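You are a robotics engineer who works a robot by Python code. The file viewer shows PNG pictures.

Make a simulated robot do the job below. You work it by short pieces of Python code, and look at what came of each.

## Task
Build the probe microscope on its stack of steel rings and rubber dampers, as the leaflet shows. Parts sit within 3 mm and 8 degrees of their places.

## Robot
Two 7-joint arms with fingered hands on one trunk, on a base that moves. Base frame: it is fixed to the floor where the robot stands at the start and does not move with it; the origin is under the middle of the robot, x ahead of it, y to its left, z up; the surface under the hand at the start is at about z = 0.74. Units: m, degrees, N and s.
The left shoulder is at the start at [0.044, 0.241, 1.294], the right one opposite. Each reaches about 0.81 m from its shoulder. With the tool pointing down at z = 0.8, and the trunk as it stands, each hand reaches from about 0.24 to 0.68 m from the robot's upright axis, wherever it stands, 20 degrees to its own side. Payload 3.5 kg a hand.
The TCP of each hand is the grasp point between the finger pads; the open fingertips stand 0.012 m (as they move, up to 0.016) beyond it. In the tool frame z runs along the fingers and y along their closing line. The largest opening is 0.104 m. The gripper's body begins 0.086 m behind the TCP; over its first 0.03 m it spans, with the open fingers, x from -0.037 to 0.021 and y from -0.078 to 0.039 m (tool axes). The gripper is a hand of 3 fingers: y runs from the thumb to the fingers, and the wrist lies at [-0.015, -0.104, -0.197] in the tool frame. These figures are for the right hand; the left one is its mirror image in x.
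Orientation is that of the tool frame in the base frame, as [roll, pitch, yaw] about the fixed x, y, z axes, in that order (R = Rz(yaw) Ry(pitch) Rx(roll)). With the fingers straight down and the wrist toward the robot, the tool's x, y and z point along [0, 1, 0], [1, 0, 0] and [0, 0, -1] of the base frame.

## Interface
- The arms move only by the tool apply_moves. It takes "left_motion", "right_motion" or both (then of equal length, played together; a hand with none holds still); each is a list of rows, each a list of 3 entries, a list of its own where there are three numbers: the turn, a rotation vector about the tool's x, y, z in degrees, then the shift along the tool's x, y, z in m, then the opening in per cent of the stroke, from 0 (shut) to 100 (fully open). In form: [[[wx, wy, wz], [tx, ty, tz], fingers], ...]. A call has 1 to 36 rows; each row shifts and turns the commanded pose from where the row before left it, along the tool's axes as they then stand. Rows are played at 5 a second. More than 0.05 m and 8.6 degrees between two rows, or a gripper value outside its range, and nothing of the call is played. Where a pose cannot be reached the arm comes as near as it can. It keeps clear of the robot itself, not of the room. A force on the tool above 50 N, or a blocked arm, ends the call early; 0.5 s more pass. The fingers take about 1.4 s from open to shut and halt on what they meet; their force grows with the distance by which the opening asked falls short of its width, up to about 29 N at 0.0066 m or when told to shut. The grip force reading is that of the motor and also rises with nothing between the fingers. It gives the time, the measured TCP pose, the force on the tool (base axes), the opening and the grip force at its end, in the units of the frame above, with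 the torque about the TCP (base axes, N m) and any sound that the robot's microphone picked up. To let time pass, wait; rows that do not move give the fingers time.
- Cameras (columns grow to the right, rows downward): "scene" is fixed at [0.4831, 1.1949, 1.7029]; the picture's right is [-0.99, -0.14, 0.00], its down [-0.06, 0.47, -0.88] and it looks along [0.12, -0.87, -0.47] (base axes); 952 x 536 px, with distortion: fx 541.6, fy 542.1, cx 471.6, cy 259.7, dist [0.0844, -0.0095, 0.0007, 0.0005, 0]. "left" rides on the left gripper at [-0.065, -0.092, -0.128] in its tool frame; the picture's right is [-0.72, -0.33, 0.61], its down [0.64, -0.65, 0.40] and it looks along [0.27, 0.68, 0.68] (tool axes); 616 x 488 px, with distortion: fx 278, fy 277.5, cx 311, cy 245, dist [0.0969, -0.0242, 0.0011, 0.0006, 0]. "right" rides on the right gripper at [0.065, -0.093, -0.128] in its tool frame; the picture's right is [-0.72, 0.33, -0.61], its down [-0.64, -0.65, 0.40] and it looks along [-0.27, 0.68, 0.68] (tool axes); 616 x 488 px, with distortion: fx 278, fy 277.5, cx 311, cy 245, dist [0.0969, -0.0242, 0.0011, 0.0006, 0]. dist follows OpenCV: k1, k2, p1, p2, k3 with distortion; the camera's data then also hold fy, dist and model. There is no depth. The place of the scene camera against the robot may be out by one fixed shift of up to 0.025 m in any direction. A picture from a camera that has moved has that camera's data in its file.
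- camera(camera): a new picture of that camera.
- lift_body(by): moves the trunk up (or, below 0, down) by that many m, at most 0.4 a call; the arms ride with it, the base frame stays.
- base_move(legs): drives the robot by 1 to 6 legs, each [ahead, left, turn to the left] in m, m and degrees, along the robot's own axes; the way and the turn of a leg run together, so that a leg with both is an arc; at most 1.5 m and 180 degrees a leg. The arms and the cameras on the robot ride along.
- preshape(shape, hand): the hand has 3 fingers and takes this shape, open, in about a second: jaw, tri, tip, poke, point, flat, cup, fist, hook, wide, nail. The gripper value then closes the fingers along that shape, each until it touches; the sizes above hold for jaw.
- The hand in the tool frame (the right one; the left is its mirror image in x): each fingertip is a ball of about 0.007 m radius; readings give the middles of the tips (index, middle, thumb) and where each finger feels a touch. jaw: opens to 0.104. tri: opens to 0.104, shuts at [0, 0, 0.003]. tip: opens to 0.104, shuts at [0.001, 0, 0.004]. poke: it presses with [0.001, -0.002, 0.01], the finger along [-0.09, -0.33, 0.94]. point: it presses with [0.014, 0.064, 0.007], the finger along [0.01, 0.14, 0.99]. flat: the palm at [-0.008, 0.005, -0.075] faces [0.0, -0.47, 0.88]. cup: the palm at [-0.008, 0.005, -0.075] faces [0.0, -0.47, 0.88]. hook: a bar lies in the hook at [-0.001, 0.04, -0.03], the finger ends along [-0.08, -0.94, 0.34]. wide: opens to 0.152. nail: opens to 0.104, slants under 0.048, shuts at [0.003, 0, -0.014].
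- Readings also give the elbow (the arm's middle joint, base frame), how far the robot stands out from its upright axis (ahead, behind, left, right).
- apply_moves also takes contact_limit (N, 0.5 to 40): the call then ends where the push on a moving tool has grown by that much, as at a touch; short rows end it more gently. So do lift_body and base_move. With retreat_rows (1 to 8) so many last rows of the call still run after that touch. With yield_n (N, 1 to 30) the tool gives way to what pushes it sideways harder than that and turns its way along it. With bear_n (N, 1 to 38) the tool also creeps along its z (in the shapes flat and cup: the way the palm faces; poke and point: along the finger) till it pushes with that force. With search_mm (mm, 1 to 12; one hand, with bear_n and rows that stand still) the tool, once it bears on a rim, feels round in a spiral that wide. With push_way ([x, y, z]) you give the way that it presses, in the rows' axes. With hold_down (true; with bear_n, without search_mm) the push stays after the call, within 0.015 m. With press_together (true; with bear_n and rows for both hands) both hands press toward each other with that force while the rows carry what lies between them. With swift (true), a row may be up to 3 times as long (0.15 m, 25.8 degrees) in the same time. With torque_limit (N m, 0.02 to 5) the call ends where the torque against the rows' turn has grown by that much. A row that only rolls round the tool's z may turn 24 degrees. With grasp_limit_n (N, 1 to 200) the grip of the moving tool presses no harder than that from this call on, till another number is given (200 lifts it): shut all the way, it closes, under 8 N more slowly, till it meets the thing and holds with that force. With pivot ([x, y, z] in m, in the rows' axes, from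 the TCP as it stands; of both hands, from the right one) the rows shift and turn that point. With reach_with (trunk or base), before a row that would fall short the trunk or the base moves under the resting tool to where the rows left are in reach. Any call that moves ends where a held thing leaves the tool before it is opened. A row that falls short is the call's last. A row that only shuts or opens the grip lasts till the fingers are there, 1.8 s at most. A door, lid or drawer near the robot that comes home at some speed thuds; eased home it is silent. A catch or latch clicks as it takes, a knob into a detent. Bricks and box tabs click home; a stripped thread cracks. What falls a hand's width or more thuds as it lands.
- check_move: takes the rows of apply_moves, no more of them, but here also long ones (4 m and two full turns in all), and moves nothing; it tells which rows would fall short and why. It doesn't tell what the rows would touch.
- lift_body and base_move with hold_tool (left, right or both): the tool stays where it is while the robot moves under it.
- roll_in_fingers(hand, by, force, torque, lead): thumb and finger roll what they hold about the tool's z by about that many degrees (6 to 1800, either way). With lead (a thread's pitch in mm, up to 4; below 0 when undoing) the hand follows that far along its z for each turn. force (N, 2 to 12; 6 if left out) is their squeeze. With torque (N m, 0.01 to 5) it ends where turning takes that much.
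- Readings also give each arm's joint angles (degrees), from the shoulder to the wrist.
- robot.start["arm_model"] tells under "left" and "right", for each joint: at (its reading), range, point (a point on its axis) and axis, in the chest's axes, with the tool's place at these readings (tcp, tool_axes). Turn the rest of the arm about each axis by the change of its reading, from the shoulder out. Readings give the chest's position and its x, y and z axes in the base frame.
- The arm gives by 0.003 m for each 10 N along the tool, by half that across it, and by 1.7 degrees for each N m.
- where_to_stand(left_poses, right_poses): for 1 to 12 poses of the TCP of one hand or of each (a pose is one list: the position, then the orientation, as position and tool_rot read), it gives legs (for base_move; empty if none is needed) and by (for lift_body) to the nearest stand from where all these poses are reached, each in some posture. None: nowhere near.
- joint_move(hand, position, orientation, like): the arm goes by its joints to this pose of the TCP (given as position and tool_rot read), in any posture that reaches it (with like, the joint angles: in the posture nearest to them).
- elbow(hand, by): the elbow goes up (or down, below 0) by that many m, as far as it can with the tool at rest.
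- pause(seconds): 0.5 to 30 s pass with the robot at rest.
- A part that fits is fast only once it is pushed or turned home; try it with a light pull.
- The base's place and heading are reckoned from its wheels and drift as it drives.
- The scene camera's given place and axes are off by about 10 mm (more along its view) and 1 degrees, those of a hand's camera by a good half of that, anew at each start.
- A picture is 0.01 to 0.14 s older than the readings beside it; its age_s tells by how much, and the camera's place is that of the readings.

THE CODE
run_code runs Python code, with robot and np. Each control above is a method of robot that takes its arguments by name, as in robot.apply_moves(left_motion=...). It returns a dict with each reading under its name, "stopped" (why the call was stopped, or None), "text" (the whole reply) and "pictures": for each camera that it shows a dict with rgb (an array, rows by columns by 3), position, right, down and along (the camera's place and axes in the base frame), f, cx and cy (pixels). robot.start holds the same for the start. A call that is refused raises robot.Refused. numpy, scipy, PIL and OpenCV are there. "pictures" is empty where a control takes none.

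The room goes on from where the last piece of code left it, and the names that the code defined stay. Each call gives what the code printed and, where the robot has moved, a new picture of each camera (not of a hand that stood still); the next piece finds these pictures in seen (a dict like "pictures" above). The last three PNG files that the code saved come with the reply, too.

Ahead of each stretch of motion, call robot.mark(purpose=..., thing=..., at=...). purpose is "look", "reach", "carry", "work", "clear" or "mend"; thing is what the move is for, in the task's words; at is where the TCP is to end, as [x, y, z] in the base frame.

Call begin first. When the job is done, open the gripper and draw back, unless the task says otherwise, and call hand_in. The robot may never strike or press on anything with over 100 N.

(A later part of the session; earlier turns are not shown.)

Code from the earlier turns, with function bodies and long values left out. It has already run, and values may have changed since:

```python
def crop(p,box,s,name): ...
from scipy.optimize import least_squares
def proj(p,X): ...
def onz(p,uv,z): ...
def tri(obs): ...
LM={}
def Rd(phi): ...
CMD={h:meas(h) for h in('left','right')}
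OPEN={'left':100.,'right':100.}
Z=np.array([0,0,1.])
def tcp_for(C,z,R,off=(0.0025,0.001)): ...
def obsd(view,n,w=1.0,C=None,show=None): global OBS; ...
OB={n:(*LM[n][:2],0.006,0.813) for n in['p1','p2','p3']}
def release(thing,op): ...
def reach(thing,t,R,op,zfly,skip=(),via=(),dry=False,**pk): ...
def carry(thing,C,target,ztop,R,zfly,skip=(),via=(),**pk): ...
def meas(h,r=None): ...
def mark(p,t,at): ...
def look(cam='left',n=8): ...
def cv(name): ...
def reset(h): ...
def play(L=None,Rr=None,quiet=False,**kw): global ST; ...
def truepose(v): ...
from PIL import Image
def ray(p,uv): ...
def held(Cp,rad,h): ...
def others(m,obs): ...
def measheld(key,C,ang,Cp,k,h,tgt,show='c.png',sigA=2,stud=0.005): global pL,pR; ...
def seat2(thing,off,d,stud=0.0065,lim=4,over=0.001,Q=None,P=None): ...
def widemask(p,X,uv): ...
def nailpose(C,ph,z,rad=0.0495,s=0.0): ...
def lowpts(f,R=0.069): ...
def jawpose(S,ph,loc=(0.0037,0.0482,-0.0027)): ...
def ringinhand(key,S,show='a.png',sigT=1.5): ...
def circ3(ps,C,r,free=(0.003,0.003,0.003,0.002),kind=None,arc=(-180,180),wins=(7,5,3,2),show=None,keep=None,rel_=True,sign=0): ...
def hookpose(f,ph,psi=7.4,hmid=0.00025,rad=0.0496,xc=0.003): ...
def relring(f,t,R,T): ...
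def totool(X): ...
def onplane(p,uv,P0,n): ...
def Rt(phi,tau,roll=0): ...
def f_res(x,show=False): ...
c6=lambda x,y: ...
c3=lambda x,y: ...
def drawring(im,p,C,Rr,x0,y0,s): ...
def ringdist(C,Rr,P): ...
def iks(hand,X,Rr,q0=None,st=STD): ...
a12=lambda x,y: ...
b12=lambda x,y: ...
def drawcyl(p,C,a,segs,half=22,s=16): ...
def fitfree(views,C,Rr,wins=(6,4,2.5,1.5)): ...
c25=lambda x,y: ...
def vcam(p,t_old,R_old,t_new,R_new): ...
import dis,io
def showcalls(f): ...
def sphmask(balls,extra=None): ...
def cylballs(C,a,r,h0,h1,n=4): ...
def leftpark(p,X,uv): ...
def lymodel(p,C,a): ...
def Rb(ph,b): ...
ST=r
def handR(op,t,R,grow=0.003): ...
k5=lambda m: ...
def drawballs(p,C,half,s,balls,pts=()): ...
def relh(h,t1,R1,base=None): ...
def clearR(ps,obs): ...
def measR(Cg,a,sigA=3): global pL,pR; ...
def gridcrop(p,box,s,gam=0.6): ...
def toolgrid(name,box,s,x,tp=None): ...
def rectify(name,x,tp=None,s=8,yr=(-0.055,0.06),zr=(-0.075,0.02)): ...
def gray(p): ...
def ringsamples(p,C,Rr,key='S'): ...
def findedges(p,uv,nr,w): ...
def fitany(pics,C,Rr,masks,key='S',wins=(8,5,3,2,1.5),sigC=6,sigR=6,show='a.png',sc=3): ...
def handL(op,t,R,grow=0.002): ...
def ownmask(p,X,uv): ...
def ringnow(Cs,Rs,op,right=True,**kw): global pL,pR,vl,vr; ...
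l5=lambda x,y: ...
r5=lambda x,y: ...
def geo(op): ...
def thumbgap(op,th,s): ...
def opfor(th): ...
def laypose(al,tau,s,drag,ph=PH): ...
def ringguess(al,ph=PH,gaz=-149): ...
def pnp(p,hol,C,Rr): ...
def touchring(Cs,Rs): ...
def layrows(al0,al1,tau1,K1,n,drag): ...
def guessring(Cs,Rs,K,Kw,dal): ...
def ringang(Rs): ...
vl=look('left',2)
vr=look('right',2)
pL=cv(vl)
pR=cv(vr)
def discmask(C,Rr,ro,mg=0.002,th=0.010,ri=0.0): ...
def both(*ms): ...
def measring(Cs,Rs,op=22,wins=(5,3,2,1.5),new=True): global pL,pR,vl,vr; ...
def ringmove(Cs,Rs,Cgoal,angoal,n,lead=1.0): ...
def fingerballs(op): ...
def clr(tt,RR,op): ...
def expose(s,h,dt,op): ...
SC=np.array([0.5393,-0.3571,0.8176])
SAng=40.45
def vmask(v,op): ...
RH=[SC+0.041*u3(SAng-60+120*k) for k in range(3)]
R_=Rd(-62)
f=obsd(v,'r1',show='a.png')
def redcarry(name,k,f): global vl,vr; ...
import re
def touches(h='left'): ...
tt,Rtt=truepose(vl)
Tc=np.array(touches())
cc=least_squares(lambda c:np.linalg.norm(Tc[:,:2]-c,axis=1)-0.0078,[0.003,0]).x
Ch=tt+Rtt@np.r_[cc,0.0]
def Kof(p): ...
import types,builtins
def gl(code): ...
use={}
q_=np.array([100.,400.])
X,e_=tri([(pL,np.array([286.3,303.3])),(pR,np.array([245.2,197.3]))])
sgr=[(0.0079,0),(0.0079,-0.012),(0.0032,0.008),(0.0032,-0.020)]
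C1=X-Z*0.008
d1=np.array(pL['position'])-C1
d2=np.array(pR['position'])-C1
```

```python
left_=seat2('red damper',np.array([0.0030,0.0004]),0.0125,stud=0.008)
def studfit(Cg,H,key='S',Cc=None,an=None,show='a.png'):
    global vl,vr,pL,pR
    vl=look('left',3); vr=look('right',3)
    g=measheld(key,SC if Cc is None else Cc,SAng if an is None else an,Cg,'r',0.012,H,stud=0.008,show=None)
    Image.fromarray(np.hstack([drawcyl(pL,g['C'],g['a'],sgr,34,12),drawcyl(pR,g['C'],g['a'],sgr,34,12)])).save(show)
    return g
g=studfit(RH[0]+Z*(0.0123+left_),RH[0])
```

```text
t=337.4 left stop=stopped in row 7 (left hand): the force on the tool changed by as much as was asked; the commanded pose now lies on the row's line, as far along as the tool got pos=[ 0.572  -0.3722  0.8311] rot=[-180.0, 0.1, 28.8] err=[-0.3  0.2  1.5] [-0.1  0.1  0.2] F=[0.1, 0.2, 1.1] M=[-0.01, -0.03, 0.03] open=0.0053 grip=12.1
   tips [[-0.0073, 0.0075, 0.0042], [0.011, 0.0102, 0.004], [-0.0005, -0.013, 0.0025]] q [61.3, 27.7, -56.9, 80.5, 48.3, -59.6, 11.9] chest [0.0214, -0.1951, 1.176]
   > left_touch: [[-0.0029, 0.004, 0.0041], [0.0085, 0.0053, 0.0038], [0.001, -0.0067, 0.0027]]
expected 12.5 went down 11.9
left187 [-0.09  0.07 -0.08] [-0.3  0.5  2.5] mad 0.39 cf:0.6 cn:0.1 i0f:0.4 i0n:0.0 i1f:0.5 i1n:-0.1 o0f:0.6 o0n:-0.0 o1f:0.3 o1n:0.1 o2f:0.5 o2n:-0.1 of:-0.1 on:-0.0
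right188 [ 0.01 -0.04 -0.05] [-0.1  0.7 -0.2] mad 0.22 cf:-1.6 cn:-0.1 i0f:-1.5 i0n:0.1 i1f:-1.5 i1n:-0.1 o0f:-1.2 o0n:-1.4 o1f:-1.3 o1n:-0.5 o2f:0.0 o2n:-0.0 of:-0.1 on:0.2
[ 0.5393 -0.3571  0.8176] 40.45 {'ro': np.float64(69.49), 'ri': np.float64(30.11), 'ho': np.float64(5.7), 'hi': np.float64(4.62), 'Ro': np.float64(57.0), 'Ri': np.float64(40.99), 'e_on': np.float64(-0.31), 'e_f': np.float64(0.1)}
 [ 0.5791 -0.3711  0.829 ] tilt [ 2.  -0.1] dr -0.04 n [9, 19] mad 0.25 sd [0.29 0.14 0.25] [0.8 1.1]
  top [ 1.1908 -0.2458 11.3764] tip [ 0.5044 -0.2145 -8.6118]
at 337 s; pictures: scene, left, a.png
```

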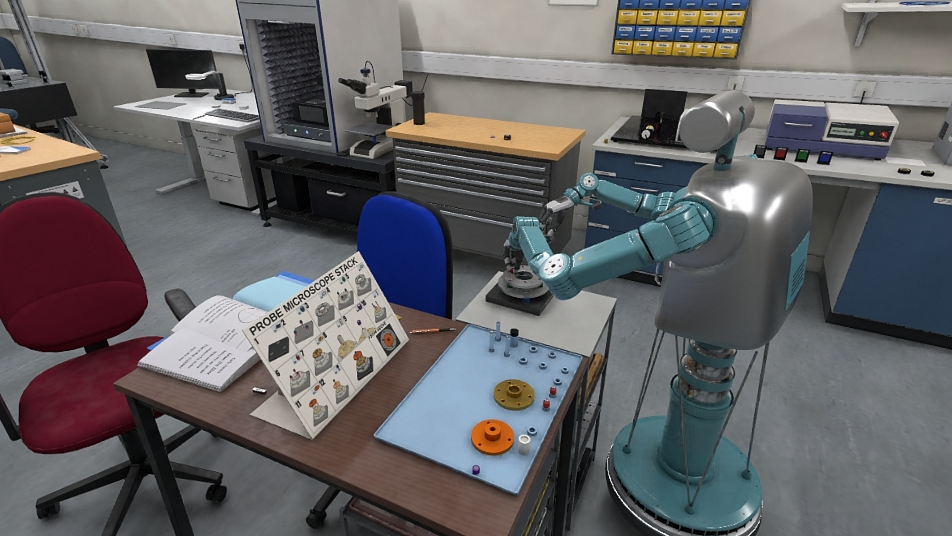

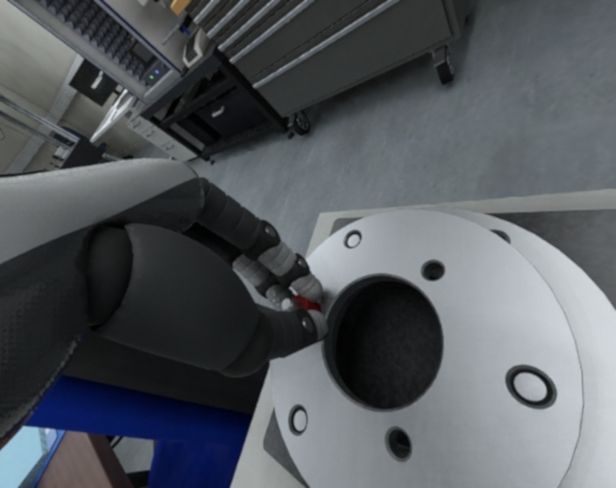

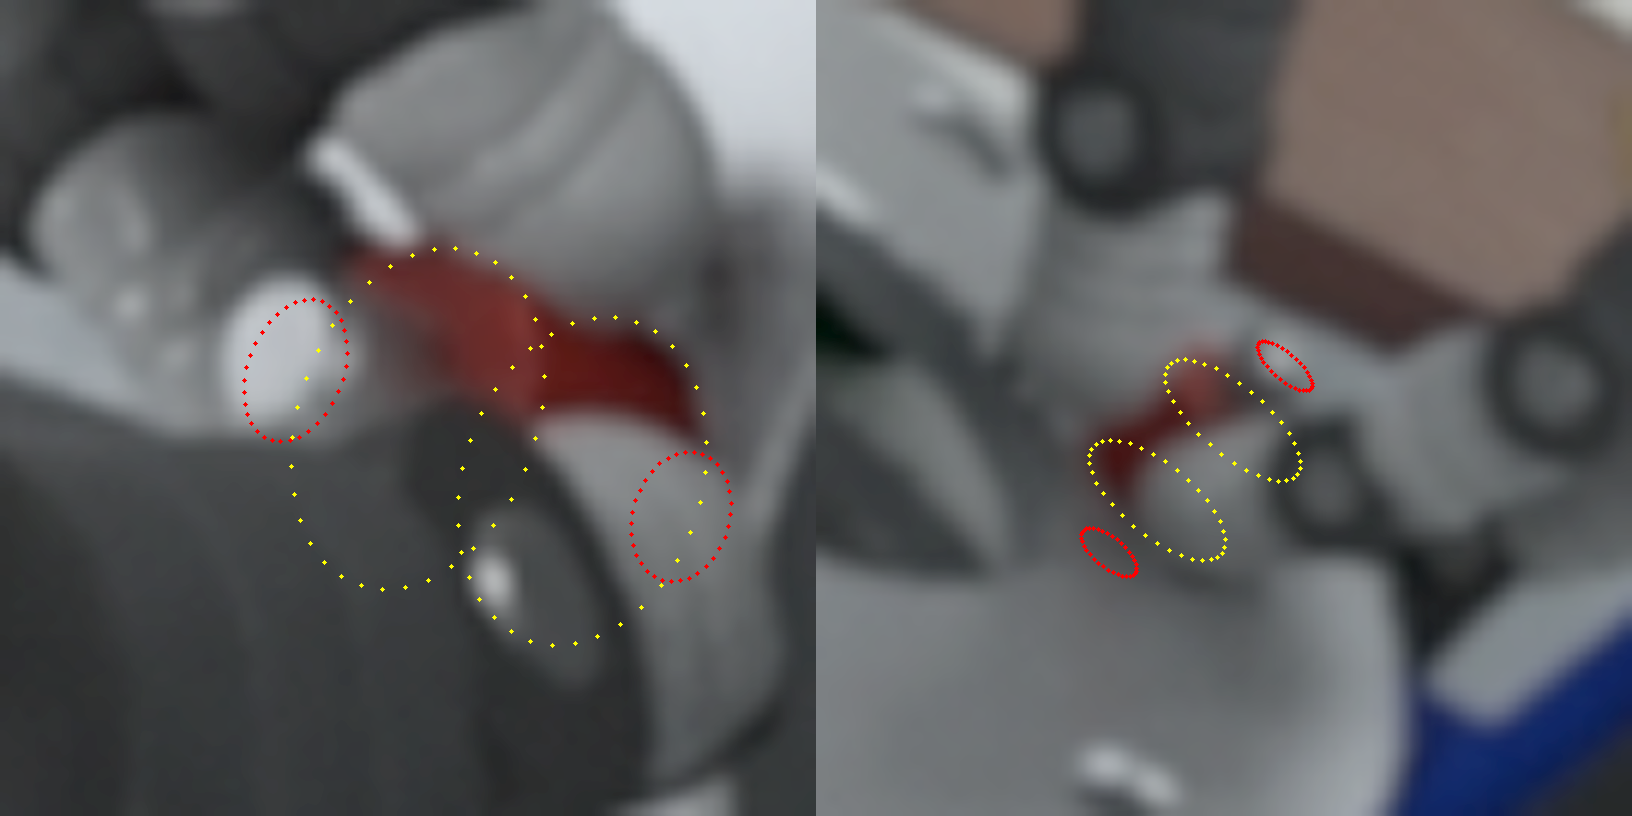

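```python
reset('left')
release('red damper',34)
OB['R0']=(RH[0][0],RH[0][1],0.0085,0.8385); PLACED=[(RH[0].copy(),0.008,0.020)]
C=LM['r2c']
reach('red damper',tcp_for(C,C[2]-0.0005,R_,(0.003,0.0005)),R_,36,0.866,skip=['r2','R0','S2'])
v=look('left',2); f=obsd(v,'r2',show='a.png')
t,R=meas('left'); print(R.T@(f['C']-t))
vr=look('right',2); crop(cv(vr),(80,120,300,300),4,'b.png')
```

```text
18 rows, clearance [(21.6, 'r3'), (25.7, 'Y'), (30.6, 'ST'), (57.9, 'Yh')]
t=343.0 left stop=None pos=[0.4298 0.1256 0.7653] rot=[180.0, -0.4, 28.4] err=[ 2.1  1.6 -1.7] [ 0.2 -0.4 -0.2] F=[1.4, -0.1, 0.1] M=[-0.03, 0.02, 0.02] open=0.0358 grip=0.0
   tips [[-0.0056, 0.0251, 0.0036], [0.0116, 0.0251, 0.0038], [0.0005, -0.0275, 0.0029]] q [87.6, 114.3, -129.4, 110.4, 136.9, -19.2, -86.5] chest [0.0217, -0.1953, 1.1753]
r2 left189 [0.4316 0.1243 0.7677] tilt [ 0. -0.] dr 0.06 n [43] mad 0.2 sd [0.27 0.13 0.3 ] [0. 0.]
[ 0.001   0.0021 -0.0024]
at 343 s; pictures: scene, left, a.png, b.png
```

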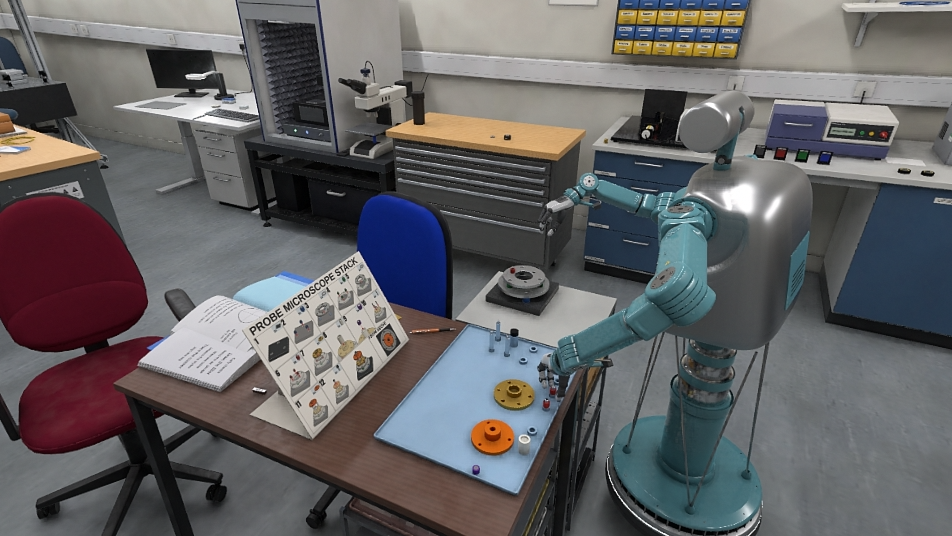

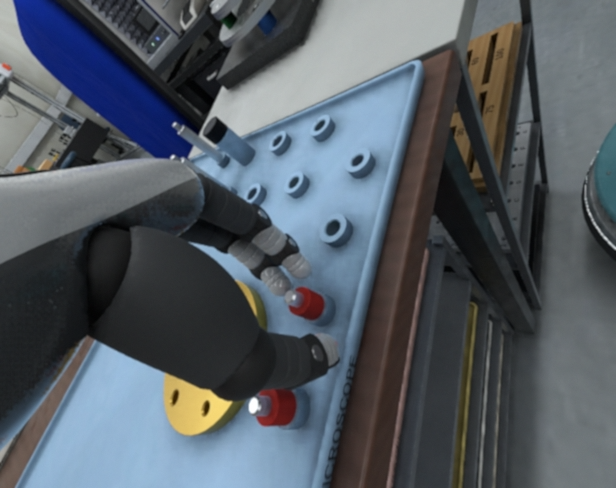

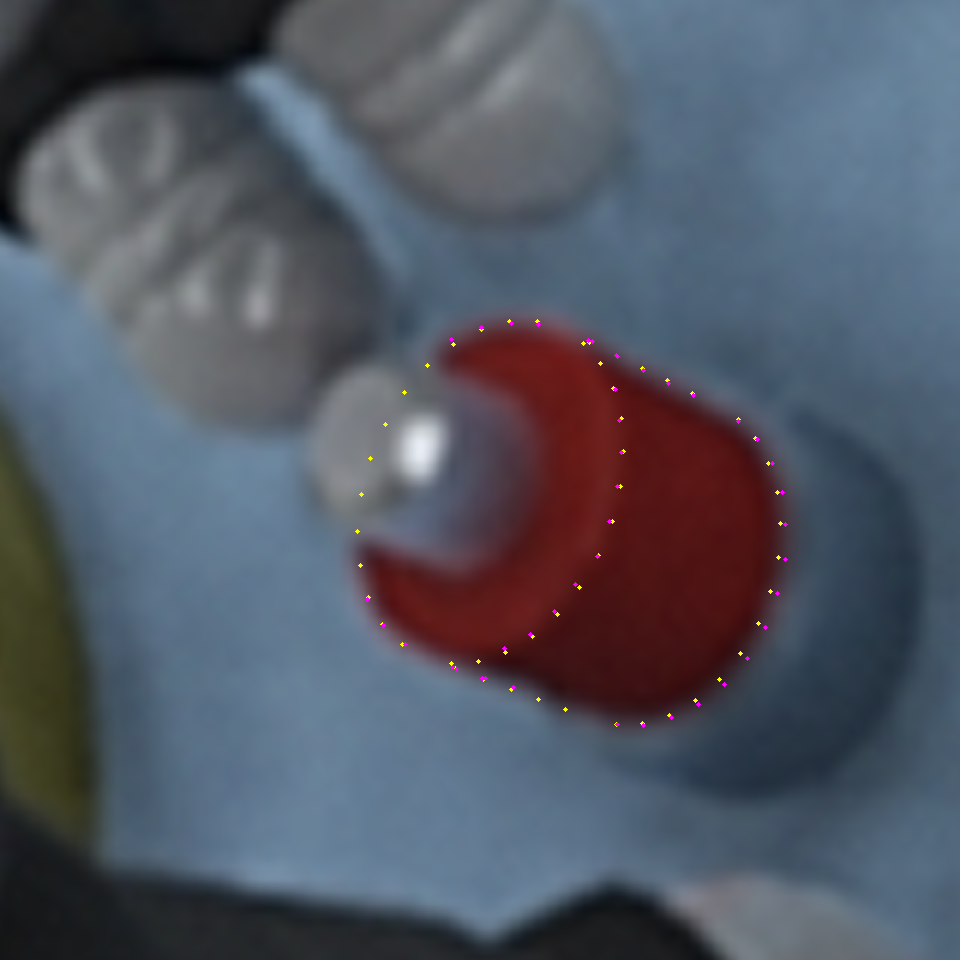

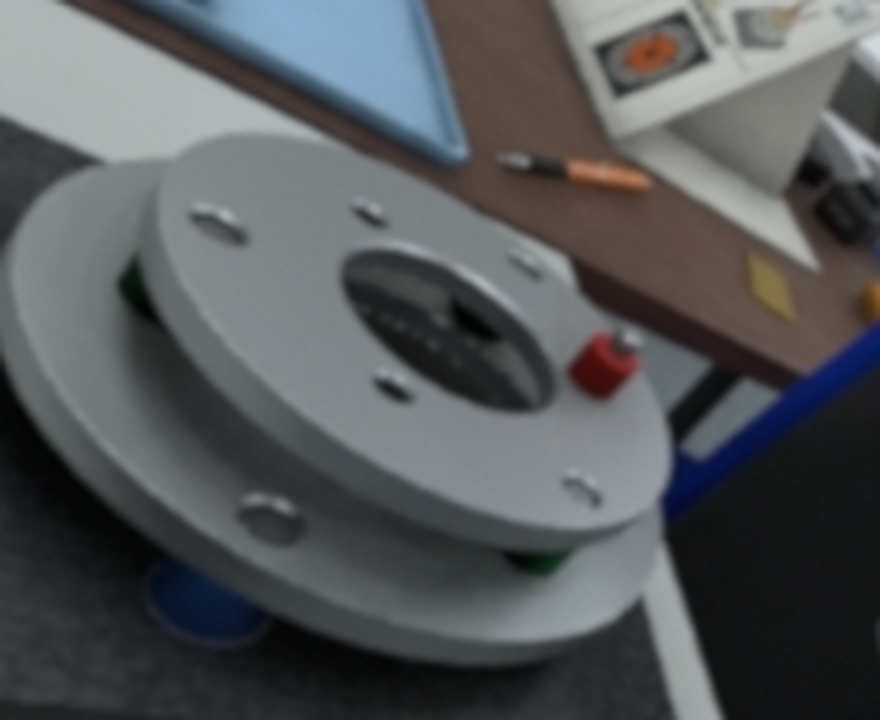

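```python
def closeon3(C,off,k=0.8,force=12,opn=None,extra=0):
    t,R=meas('left'); d=R@(R.T@(C-t)-np.array(off))*k; p,Q=CMD['left']
    rows_=[(p+d,Q,opn if opn is not None else OPEN['left'])] if np.linalg.norm(d)>0.0007 else []
    return play(rows_+[(p+(d if rows_ else 0),Q,0)]*(1+extra),grasp_limit_n=force)
def redcarry(name,k,f):
    closeon3(f['C'],(0.0035,0.0,0.0002),0.85)
    OB.pop(name,None)
    t,R=meas('left')
    Cn=t+R@np.array([0.0048,0.0,-0.0005])
    Cg=carry('red damper',Cn,RH[k],RH[k][2]+0.0125+0.0140,Rd(-62),0.870,skip=['ST','S2'])
    return studfit(Cg,RH[k])
g=redcarry('r2',1,f)
```

```text
t=345.1 left stop=None pos=[0.4282 0.1222 0.7691] rot=[179.8, -0.4, 28.4] err=[-0.2 -0.1  1. ] [ 0.  -0.3 -0.1] F=[-0.2, -1.7, 1.2] M=[-0.05, 0.03, 0.01] open=0.0059 grip=9.3
   tips [[-0.0067, 0.0073, 0.0042], [0.0118, 0.0085, 0.0044], [0.0, -0.0144, 0.0027]] q [86.4, 114.4, -128.3, 111.4, 136.3, -18.7, -85.5] chest [0.0217, -0.1954, 1.1753]
   > left_touch: [[-0.0027, 0.0039, 0.0051], [0.008, 0.0053, 0.0045], [0.0003, -0.0086, 0.0035]]
17 rows, clearance [(28.3, 'r3'), (30.1, 'Y'), (36.4, 'R0'), (60.1, 'Yh')]
t=349.0 left stop=None pos=[ 0.5264 -0.3188  0.8437] rot=[-179.9, 0.2, 28.3] err=[-1.4  0.1  0.7] [-0.   0.2 -0.3] F=[-1.1, -0.6, -0.9] M=[-0.01, -0.02, 0.02] open=0.0053 grip=12.9
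   tips [[-0.0065, 0.0061, 0.0038], [0.0118, 0.0085, 0.0044], [-0.0002, -0.0127, 0.0029]] q [57.6, 40.4, -59.2, 101.5, 47.6, -62.1, 22.0] chest [0.0208, -0.1957, 1.1752]
   > left_touch: [[-0.0019, 0.0035, 0.0042], [0.0088, 0.0052, 0.0044], [0.0009, -0.0082, 0.0021]]
left191 [ 0.05 -0.15 -0.21] [-0.2  1.1  1.6] mad 0.21 cf:0.5 cn:-0.0 i1f:0.2 i1n:-0.1 o1f:0.2 o1n:0.1 o2f:0.2 o2n:-0.0 of:-0.1 on:0.3
right192 [ 0.06 -0.06 -0.06] [-0.1  0.7 -0.4] mad 0.28 cf:-2.2 cn:-0.0 i0f:-1.1 i0n:0.0 i1f:-1.3 i1n:-0.0 o0f:0.4 o0n:-0.1 o1f:-1.7 o1n:-0.3 o2f:-1.7 o2n:-0.1 of:-0.2 on:0.1
[ 0.5393 -0.3571  0.8176] 40.45 {'ro': np.float64(69.49), 'ri': np.float64(30.11), 'ho': np.float64(5.7), 'hi': np.float64(4.62), 'Ro': np.float64(57.0), 'Ri': np.float64(40.99), 'e_on': np.float64(-0.31), 'e_f': np.float64(0.1)}
 [ 0.5325 -0.3157  0.8411] tilt [0.9 0.1] dr -0.01 n [9, 7] mad 0.16 sd [0.29 0.29 0.31] [0.9 1.7]
  top [ 0.6186  1.0898 23.4752] tip [0.2945 1.0528 3.4779]
at 349 s; pictures: scene, left, a.png
```

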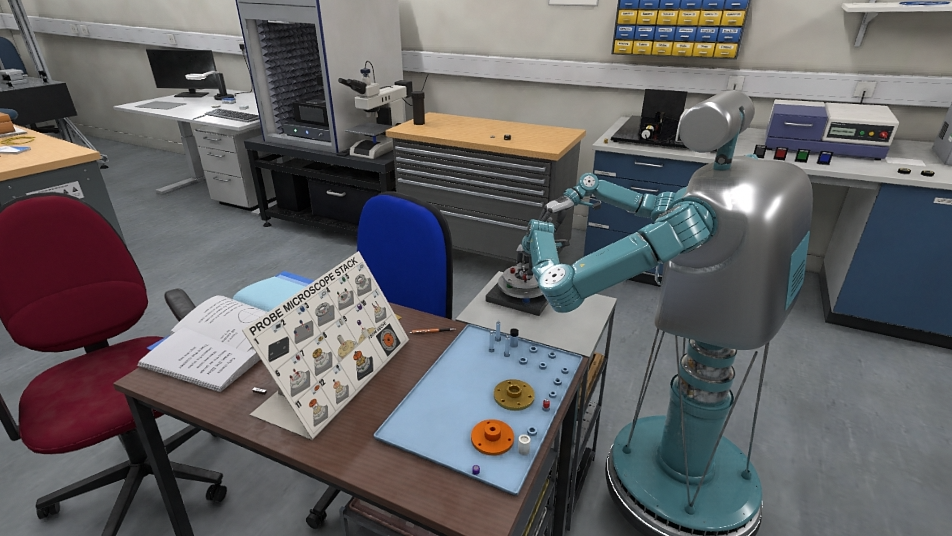

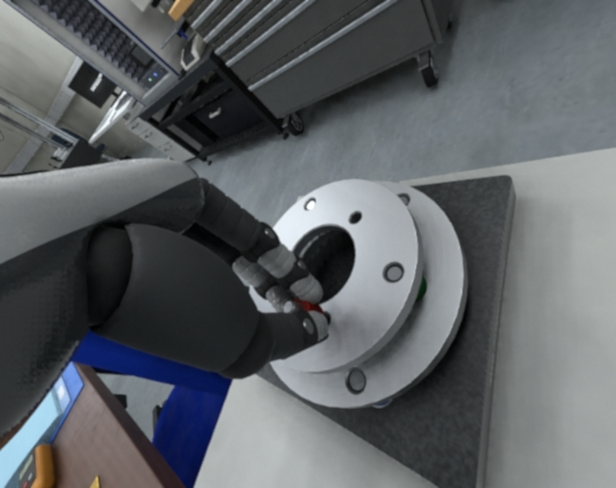

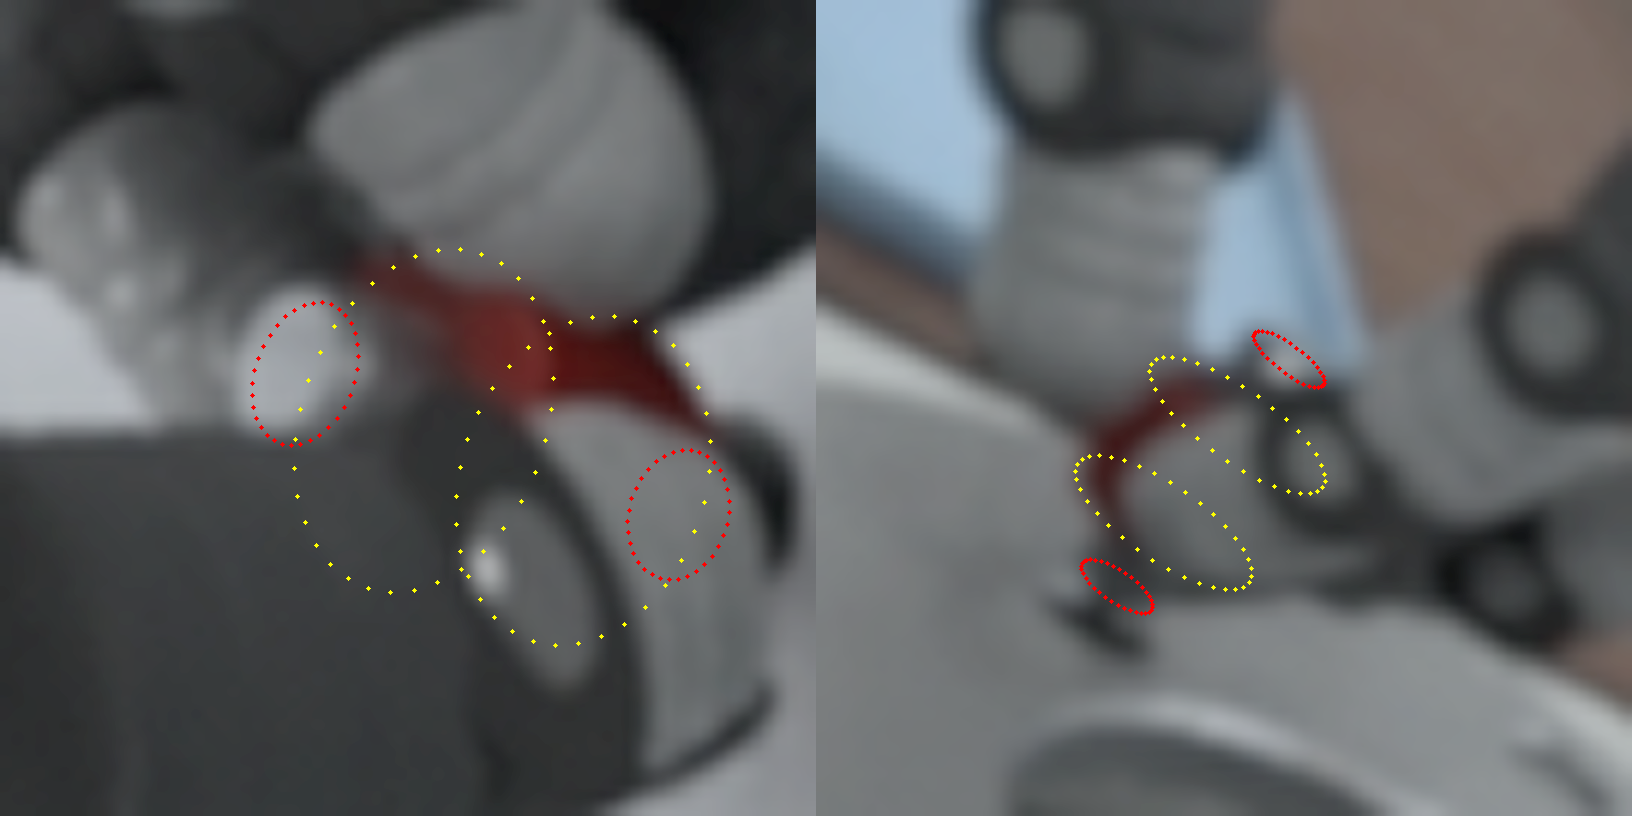

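```python
left_=seat2('red damper',np.array([0.0001,0.0005]),0.0120,stud=0.008)
g=studfit(RH[1]+Z*(0.012+max(left_,0)),RH[1])
```

```text
t=350.7 left stop=stopped in row 6 (left hand): the force on the tool changed by as much as was asked; the commanded pose now lies on the row's line, as far along as the tool got pos=[ 0.5279 -0.3196  0.8392] rot=[-179.9, 0.1, 28.5] err=[ 0.7 -0.2  9. ] [ 0.1  0.1 -0.1] F=[-1.6, -0.9, 0.4] M=[0.01, 0.03, -0.01] open=0.0053 grip=12.0
   tips [[-0.0065, 0.0061, 0.0038], [0.0114, 0.0084, 0.004], [-0.0002, -0.0127, 0.0029]] q [57.2, 40.1, -59.2, 100.8, 47.1, -61.5, 21.9] chest [0.0206, -0.1958, 1.1751]
   > left_touch: [[-0.0026, 0.0039, 0.004], [0.009, 0.005, 0.0033], [0.0012, -0.0081, 0.0031]]
expected 12.0 went down 4.5
left193 [ 0.05 -0.08 -0.15] [-0.2  0.5  2.1] mad 0.21 cf:0.5 cn:-0.0 i1f:0.2 i1n:-0.2 o1f:0.2 o1n:0.1 o2f:0.1 o2n:-0.3 of:-0.1 on:0.2
right194 [ 0.02 -0.04 -0.04] [-0.   0.7 -0.3] mad 0.23 cf:-2.2 cn:-0.0 i0f:-0.7 i0n:0.2 i1f:-1.3 i1n:-0.1 o0f:0.4 o0n:-0.3 o1f:-1.9 o1n:-0.4 o2f:-1.6 o2n:-0.2 of:-0.1 on:0.1
[ 0.5393 -0.3571  0.8176] 40.45 {'ro': np.float64(69.49), 'ri': np.float64(30.11), 'ho': np.float64(5.7), 'hi': np.float64(4.62), 'Ro': np.float64(57.0), 'Ri': np.float64(40.99), 'e_on': np.float64(-0.31), 'e_f': np.float64(0.1)}
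 [ 0.5335 -0.3166  0.8364] tilt [2.4 0.1] dr -0.0 n [9, 8] mad 0.13 sd [0.29 0.3  0.29] [0.9 1.7]
  top [ 1.6021  0.172  18.839 ] tip [ 0.7613  0.1546 -1.1433]
at 351 s; pictures: scene, left, a.png
```

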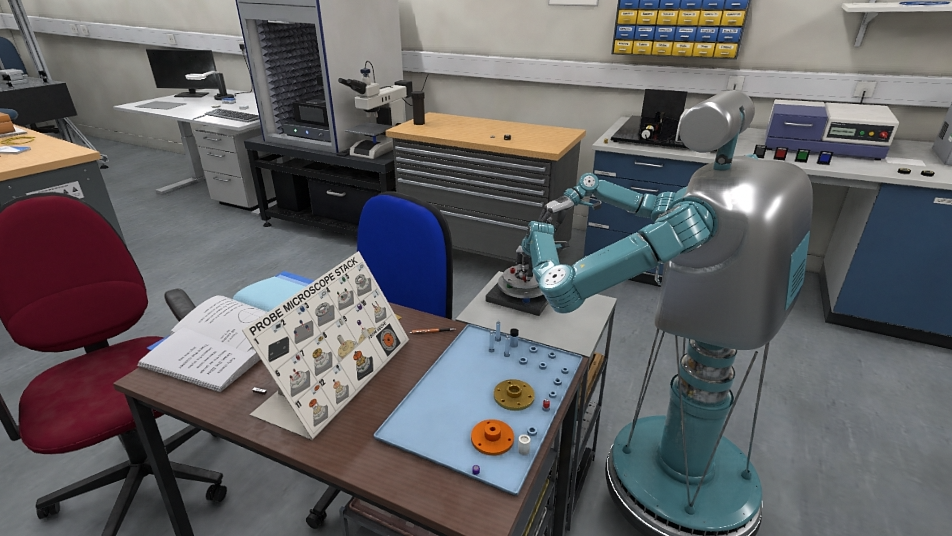

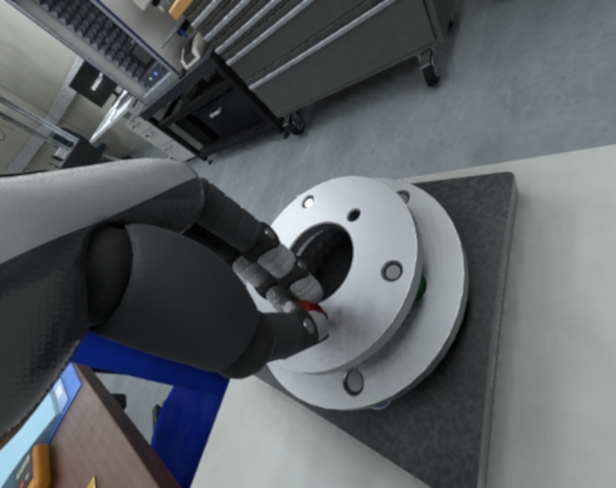

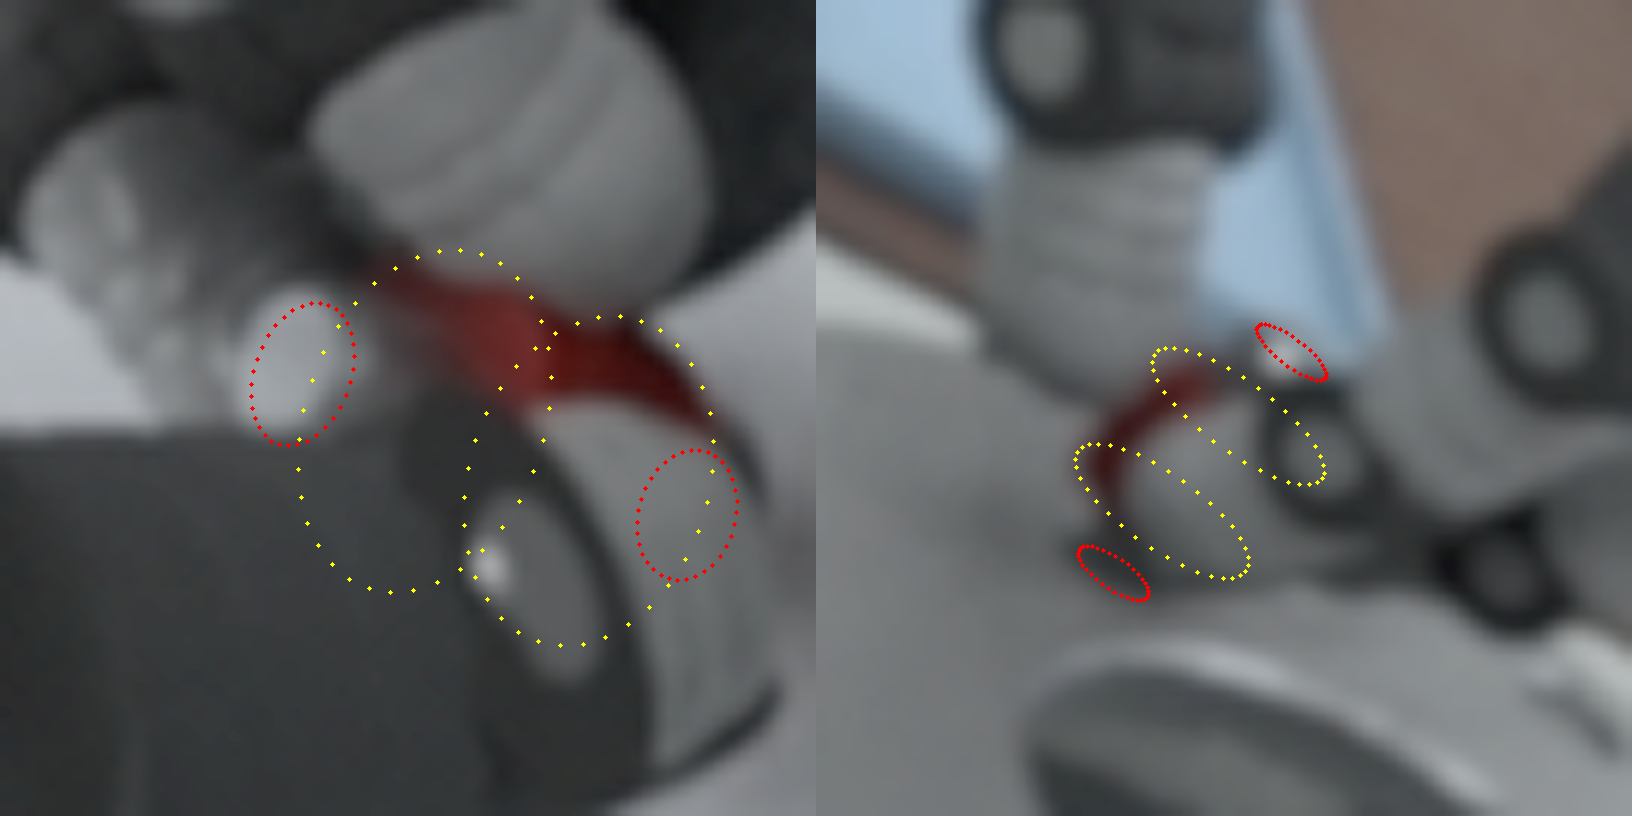

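```python
def nudge(dx,dy,d,lim=4,thing='red damper'):
    reset('left'); p0,Q0=CMD['left']; z0=meas('left')[0][2]
    n=int(np.ceil(d/0.003)); st=[-0.0001]+list(np.linspace(0,d,n+1)[1:])
    mark('carry',thing,p0-Z*d)
    r=play([(p0+np.array([dx,dy,-z]),Q0,0) for z in st],contact_limit=lim)
    went=z0-meas('left')[0][2]; print('went',round(went*1000,1)); return went
w=nudge(-0.0009,-0.0002,0.0085)
g=studfit(g['C']-Z*w+np.array([-0.001,0,0]),RH[1])
```

```text
t=352.4 left stop=stopped in row 4 (left hand): the force on the tool changed by as much as was asked; the commanded pose now lies on the row's line, as far along as the tool got pos=[ 0.5272 -0.3202  0.8338] rot=[180.0, 0.1, 28.5] err=[ 0.2 -0.4  3.1] [-0.1 -0.   0. ] F=[-0.4, 0.3, 1.5] M=[-0.01, -0.03, 0.0] open=0.0053 grip=11.6
   tips [[-0.0065, 0.0061, 0.0038], [0.0114, 0.0084, 0.004], [-0.0002, -0.0127, 0.0029]] q [56.5, 39.8, -59.4, 100.3, 46.4, -60.7, 21.9] chest [0.0207, -0.1957, 1.1751]
   > left_touch: [[-0.002, 0.0035, 0.004], [0.009, 0.005, 0.0037], [0.0012, -0.0089, 0.0024]]
went 5.4
left195 [-0.1  -0.06 -0.14] [-0.7 -0.5  1.7] mad 0.16 cf:0.6 cn:-0.0 i1f:0.2 i1n:-0.1 o1f:0.2 o1n:0.1 o2f:0.1 o2n:-0.2 of:-0.1 on:0.1
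right196 [ 0.03 -0.03  0.02] [ 0.   0.6 -0.3] mad 0.19 cf:-1.0 cn:-0.0 i1f:-1.3 i1n:-0.0 o0f:-1.1 o0n:-0.2 o1f:-1.4 o1n:-0.3 o2f:-1.6 o2n:-0.0 of:-0.1 on:0.1
[ 0.5393 -0.3571  0.8176] 40.45 {'ro': np.float64(69.49), 'ri': np.float64(30.11), 'ho': np.float64(5.7), 'hi': np.float64(4.62), 'Ro': np.float64(57.0), 'Ri': np.float64(40.99), 'e_on': np.float64(-0.31), 'e_f': np.float64(0.1)}
 [ 0.5329 -0.3169  0.8298] tilt [ 1.9 -0.9] dr -0.02 n [9, 11] mad 0.16 sd [0.27 0.29 0.25] [0.9 1.7]
  top [ 1.0585 -0.1312 12.1914] tip [ 0.379   0.1874 -7.7945]
at 352 s; pictures: scene, left, a.png
```

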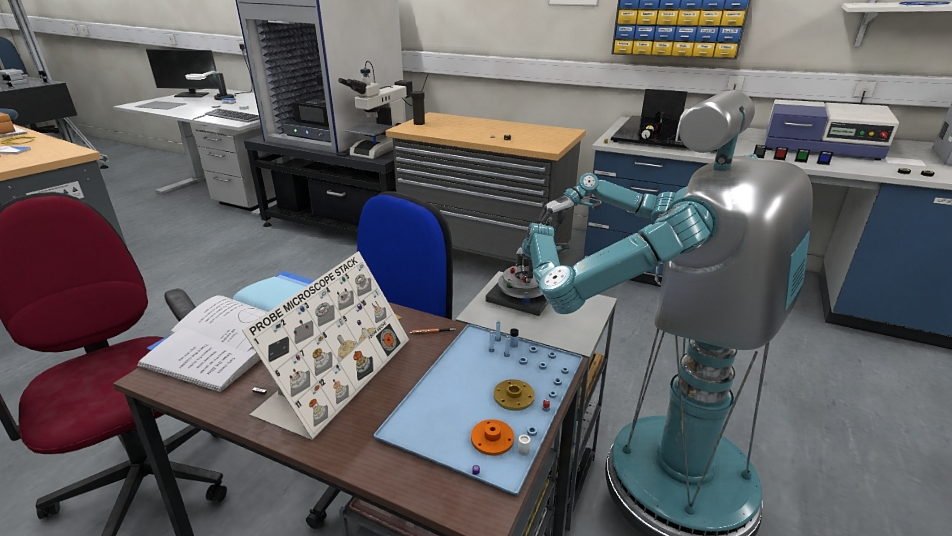

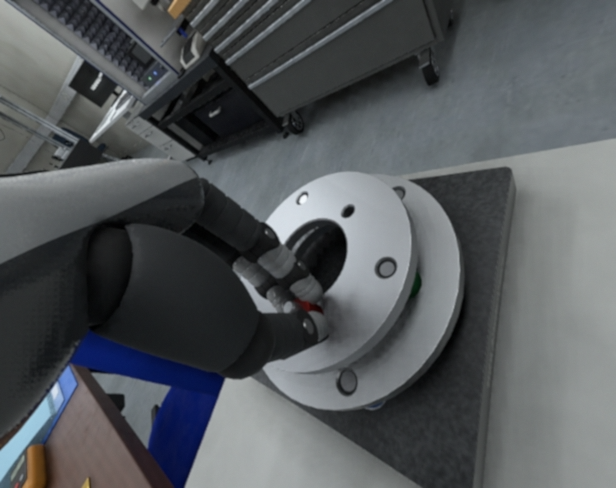

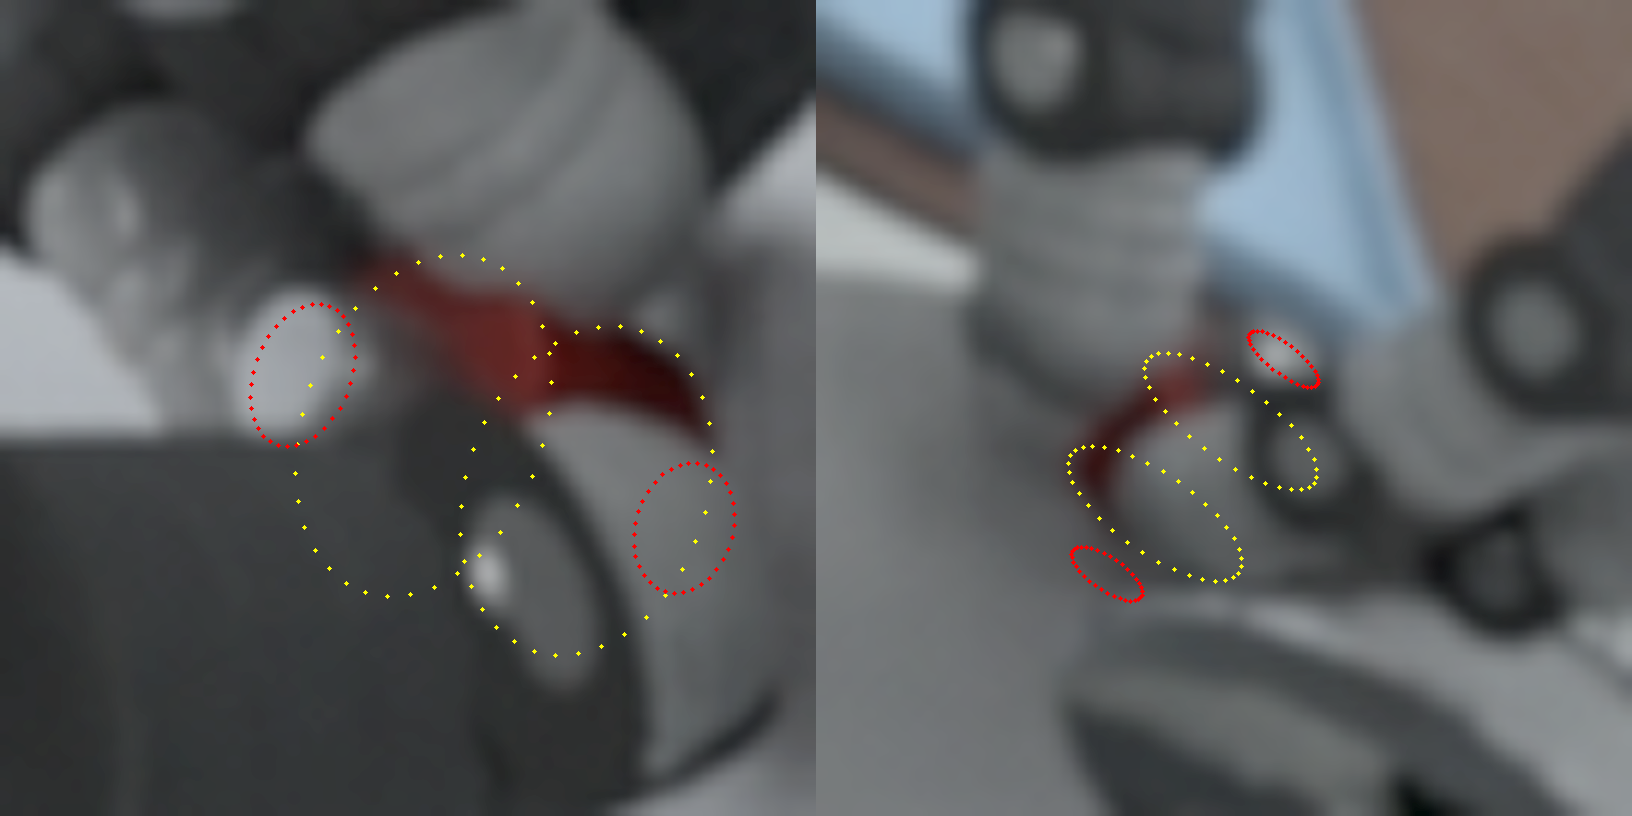

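```python
reset('left')
release('red damper',34)
OB['R1']=(RH[1][0],RH[1][1],0.0085,0.8385); PLACED.append((RH[1].copy(),0.008,0.020))
C=LM['r3c']; R3=Rd(-20)
reach('red damper',tcp_for(C,C[2]-0.0003,R3,(0.0035,0.0)),R3,34,0.866,skip=['r3','R1','S2'],rspan=(0.05,0.55))
v=look('left',2); f=obsd(v,'r3',show='a.png')
t,R=meas('left'); print(R.T@(f['C']-t))
vr=look('right',2); crop(cv(vr),(80,120,300,300),4,'b.png')
```

```text
18 rows, clearance [(7.6, 'Y'), (20.5, 'R0'), (31.0, 'Yh'), (33.2, 'ST')]
t=357.8 left stop=None pos=[0.4438 0.1718 0.7645] rot=[-179.9, 0.0, 71.0] err=[-0.6  0.3 -2.7] [0.  0.1 0.4] F=[-0.2, -0.2, -0.4] M=[0.01, -0.01, -0.01] open=0.0354 grip=0.1
   tips [[-0.0056, 0.0254, 0.004], [0.0112, 0.0251, 0.0041], [-0.0002, -0.0262, 0.0031]] q [77.5, 116.3, -128.3, 117.0, -22.5, -12.3, 105.6] chest [0.0204, -0.195, 1.1748]
r3 left197 [0.4464 0.1733 0.7677] tilt [ 0. -0.] dr -0.03 n [45] mad 0.14 sd [0.27 0.09 0.29] [0. 0.]
[ 0.0022  0.0019 -0.0032]
at 358 s; pictures: scene, left, a.png, b.png
```

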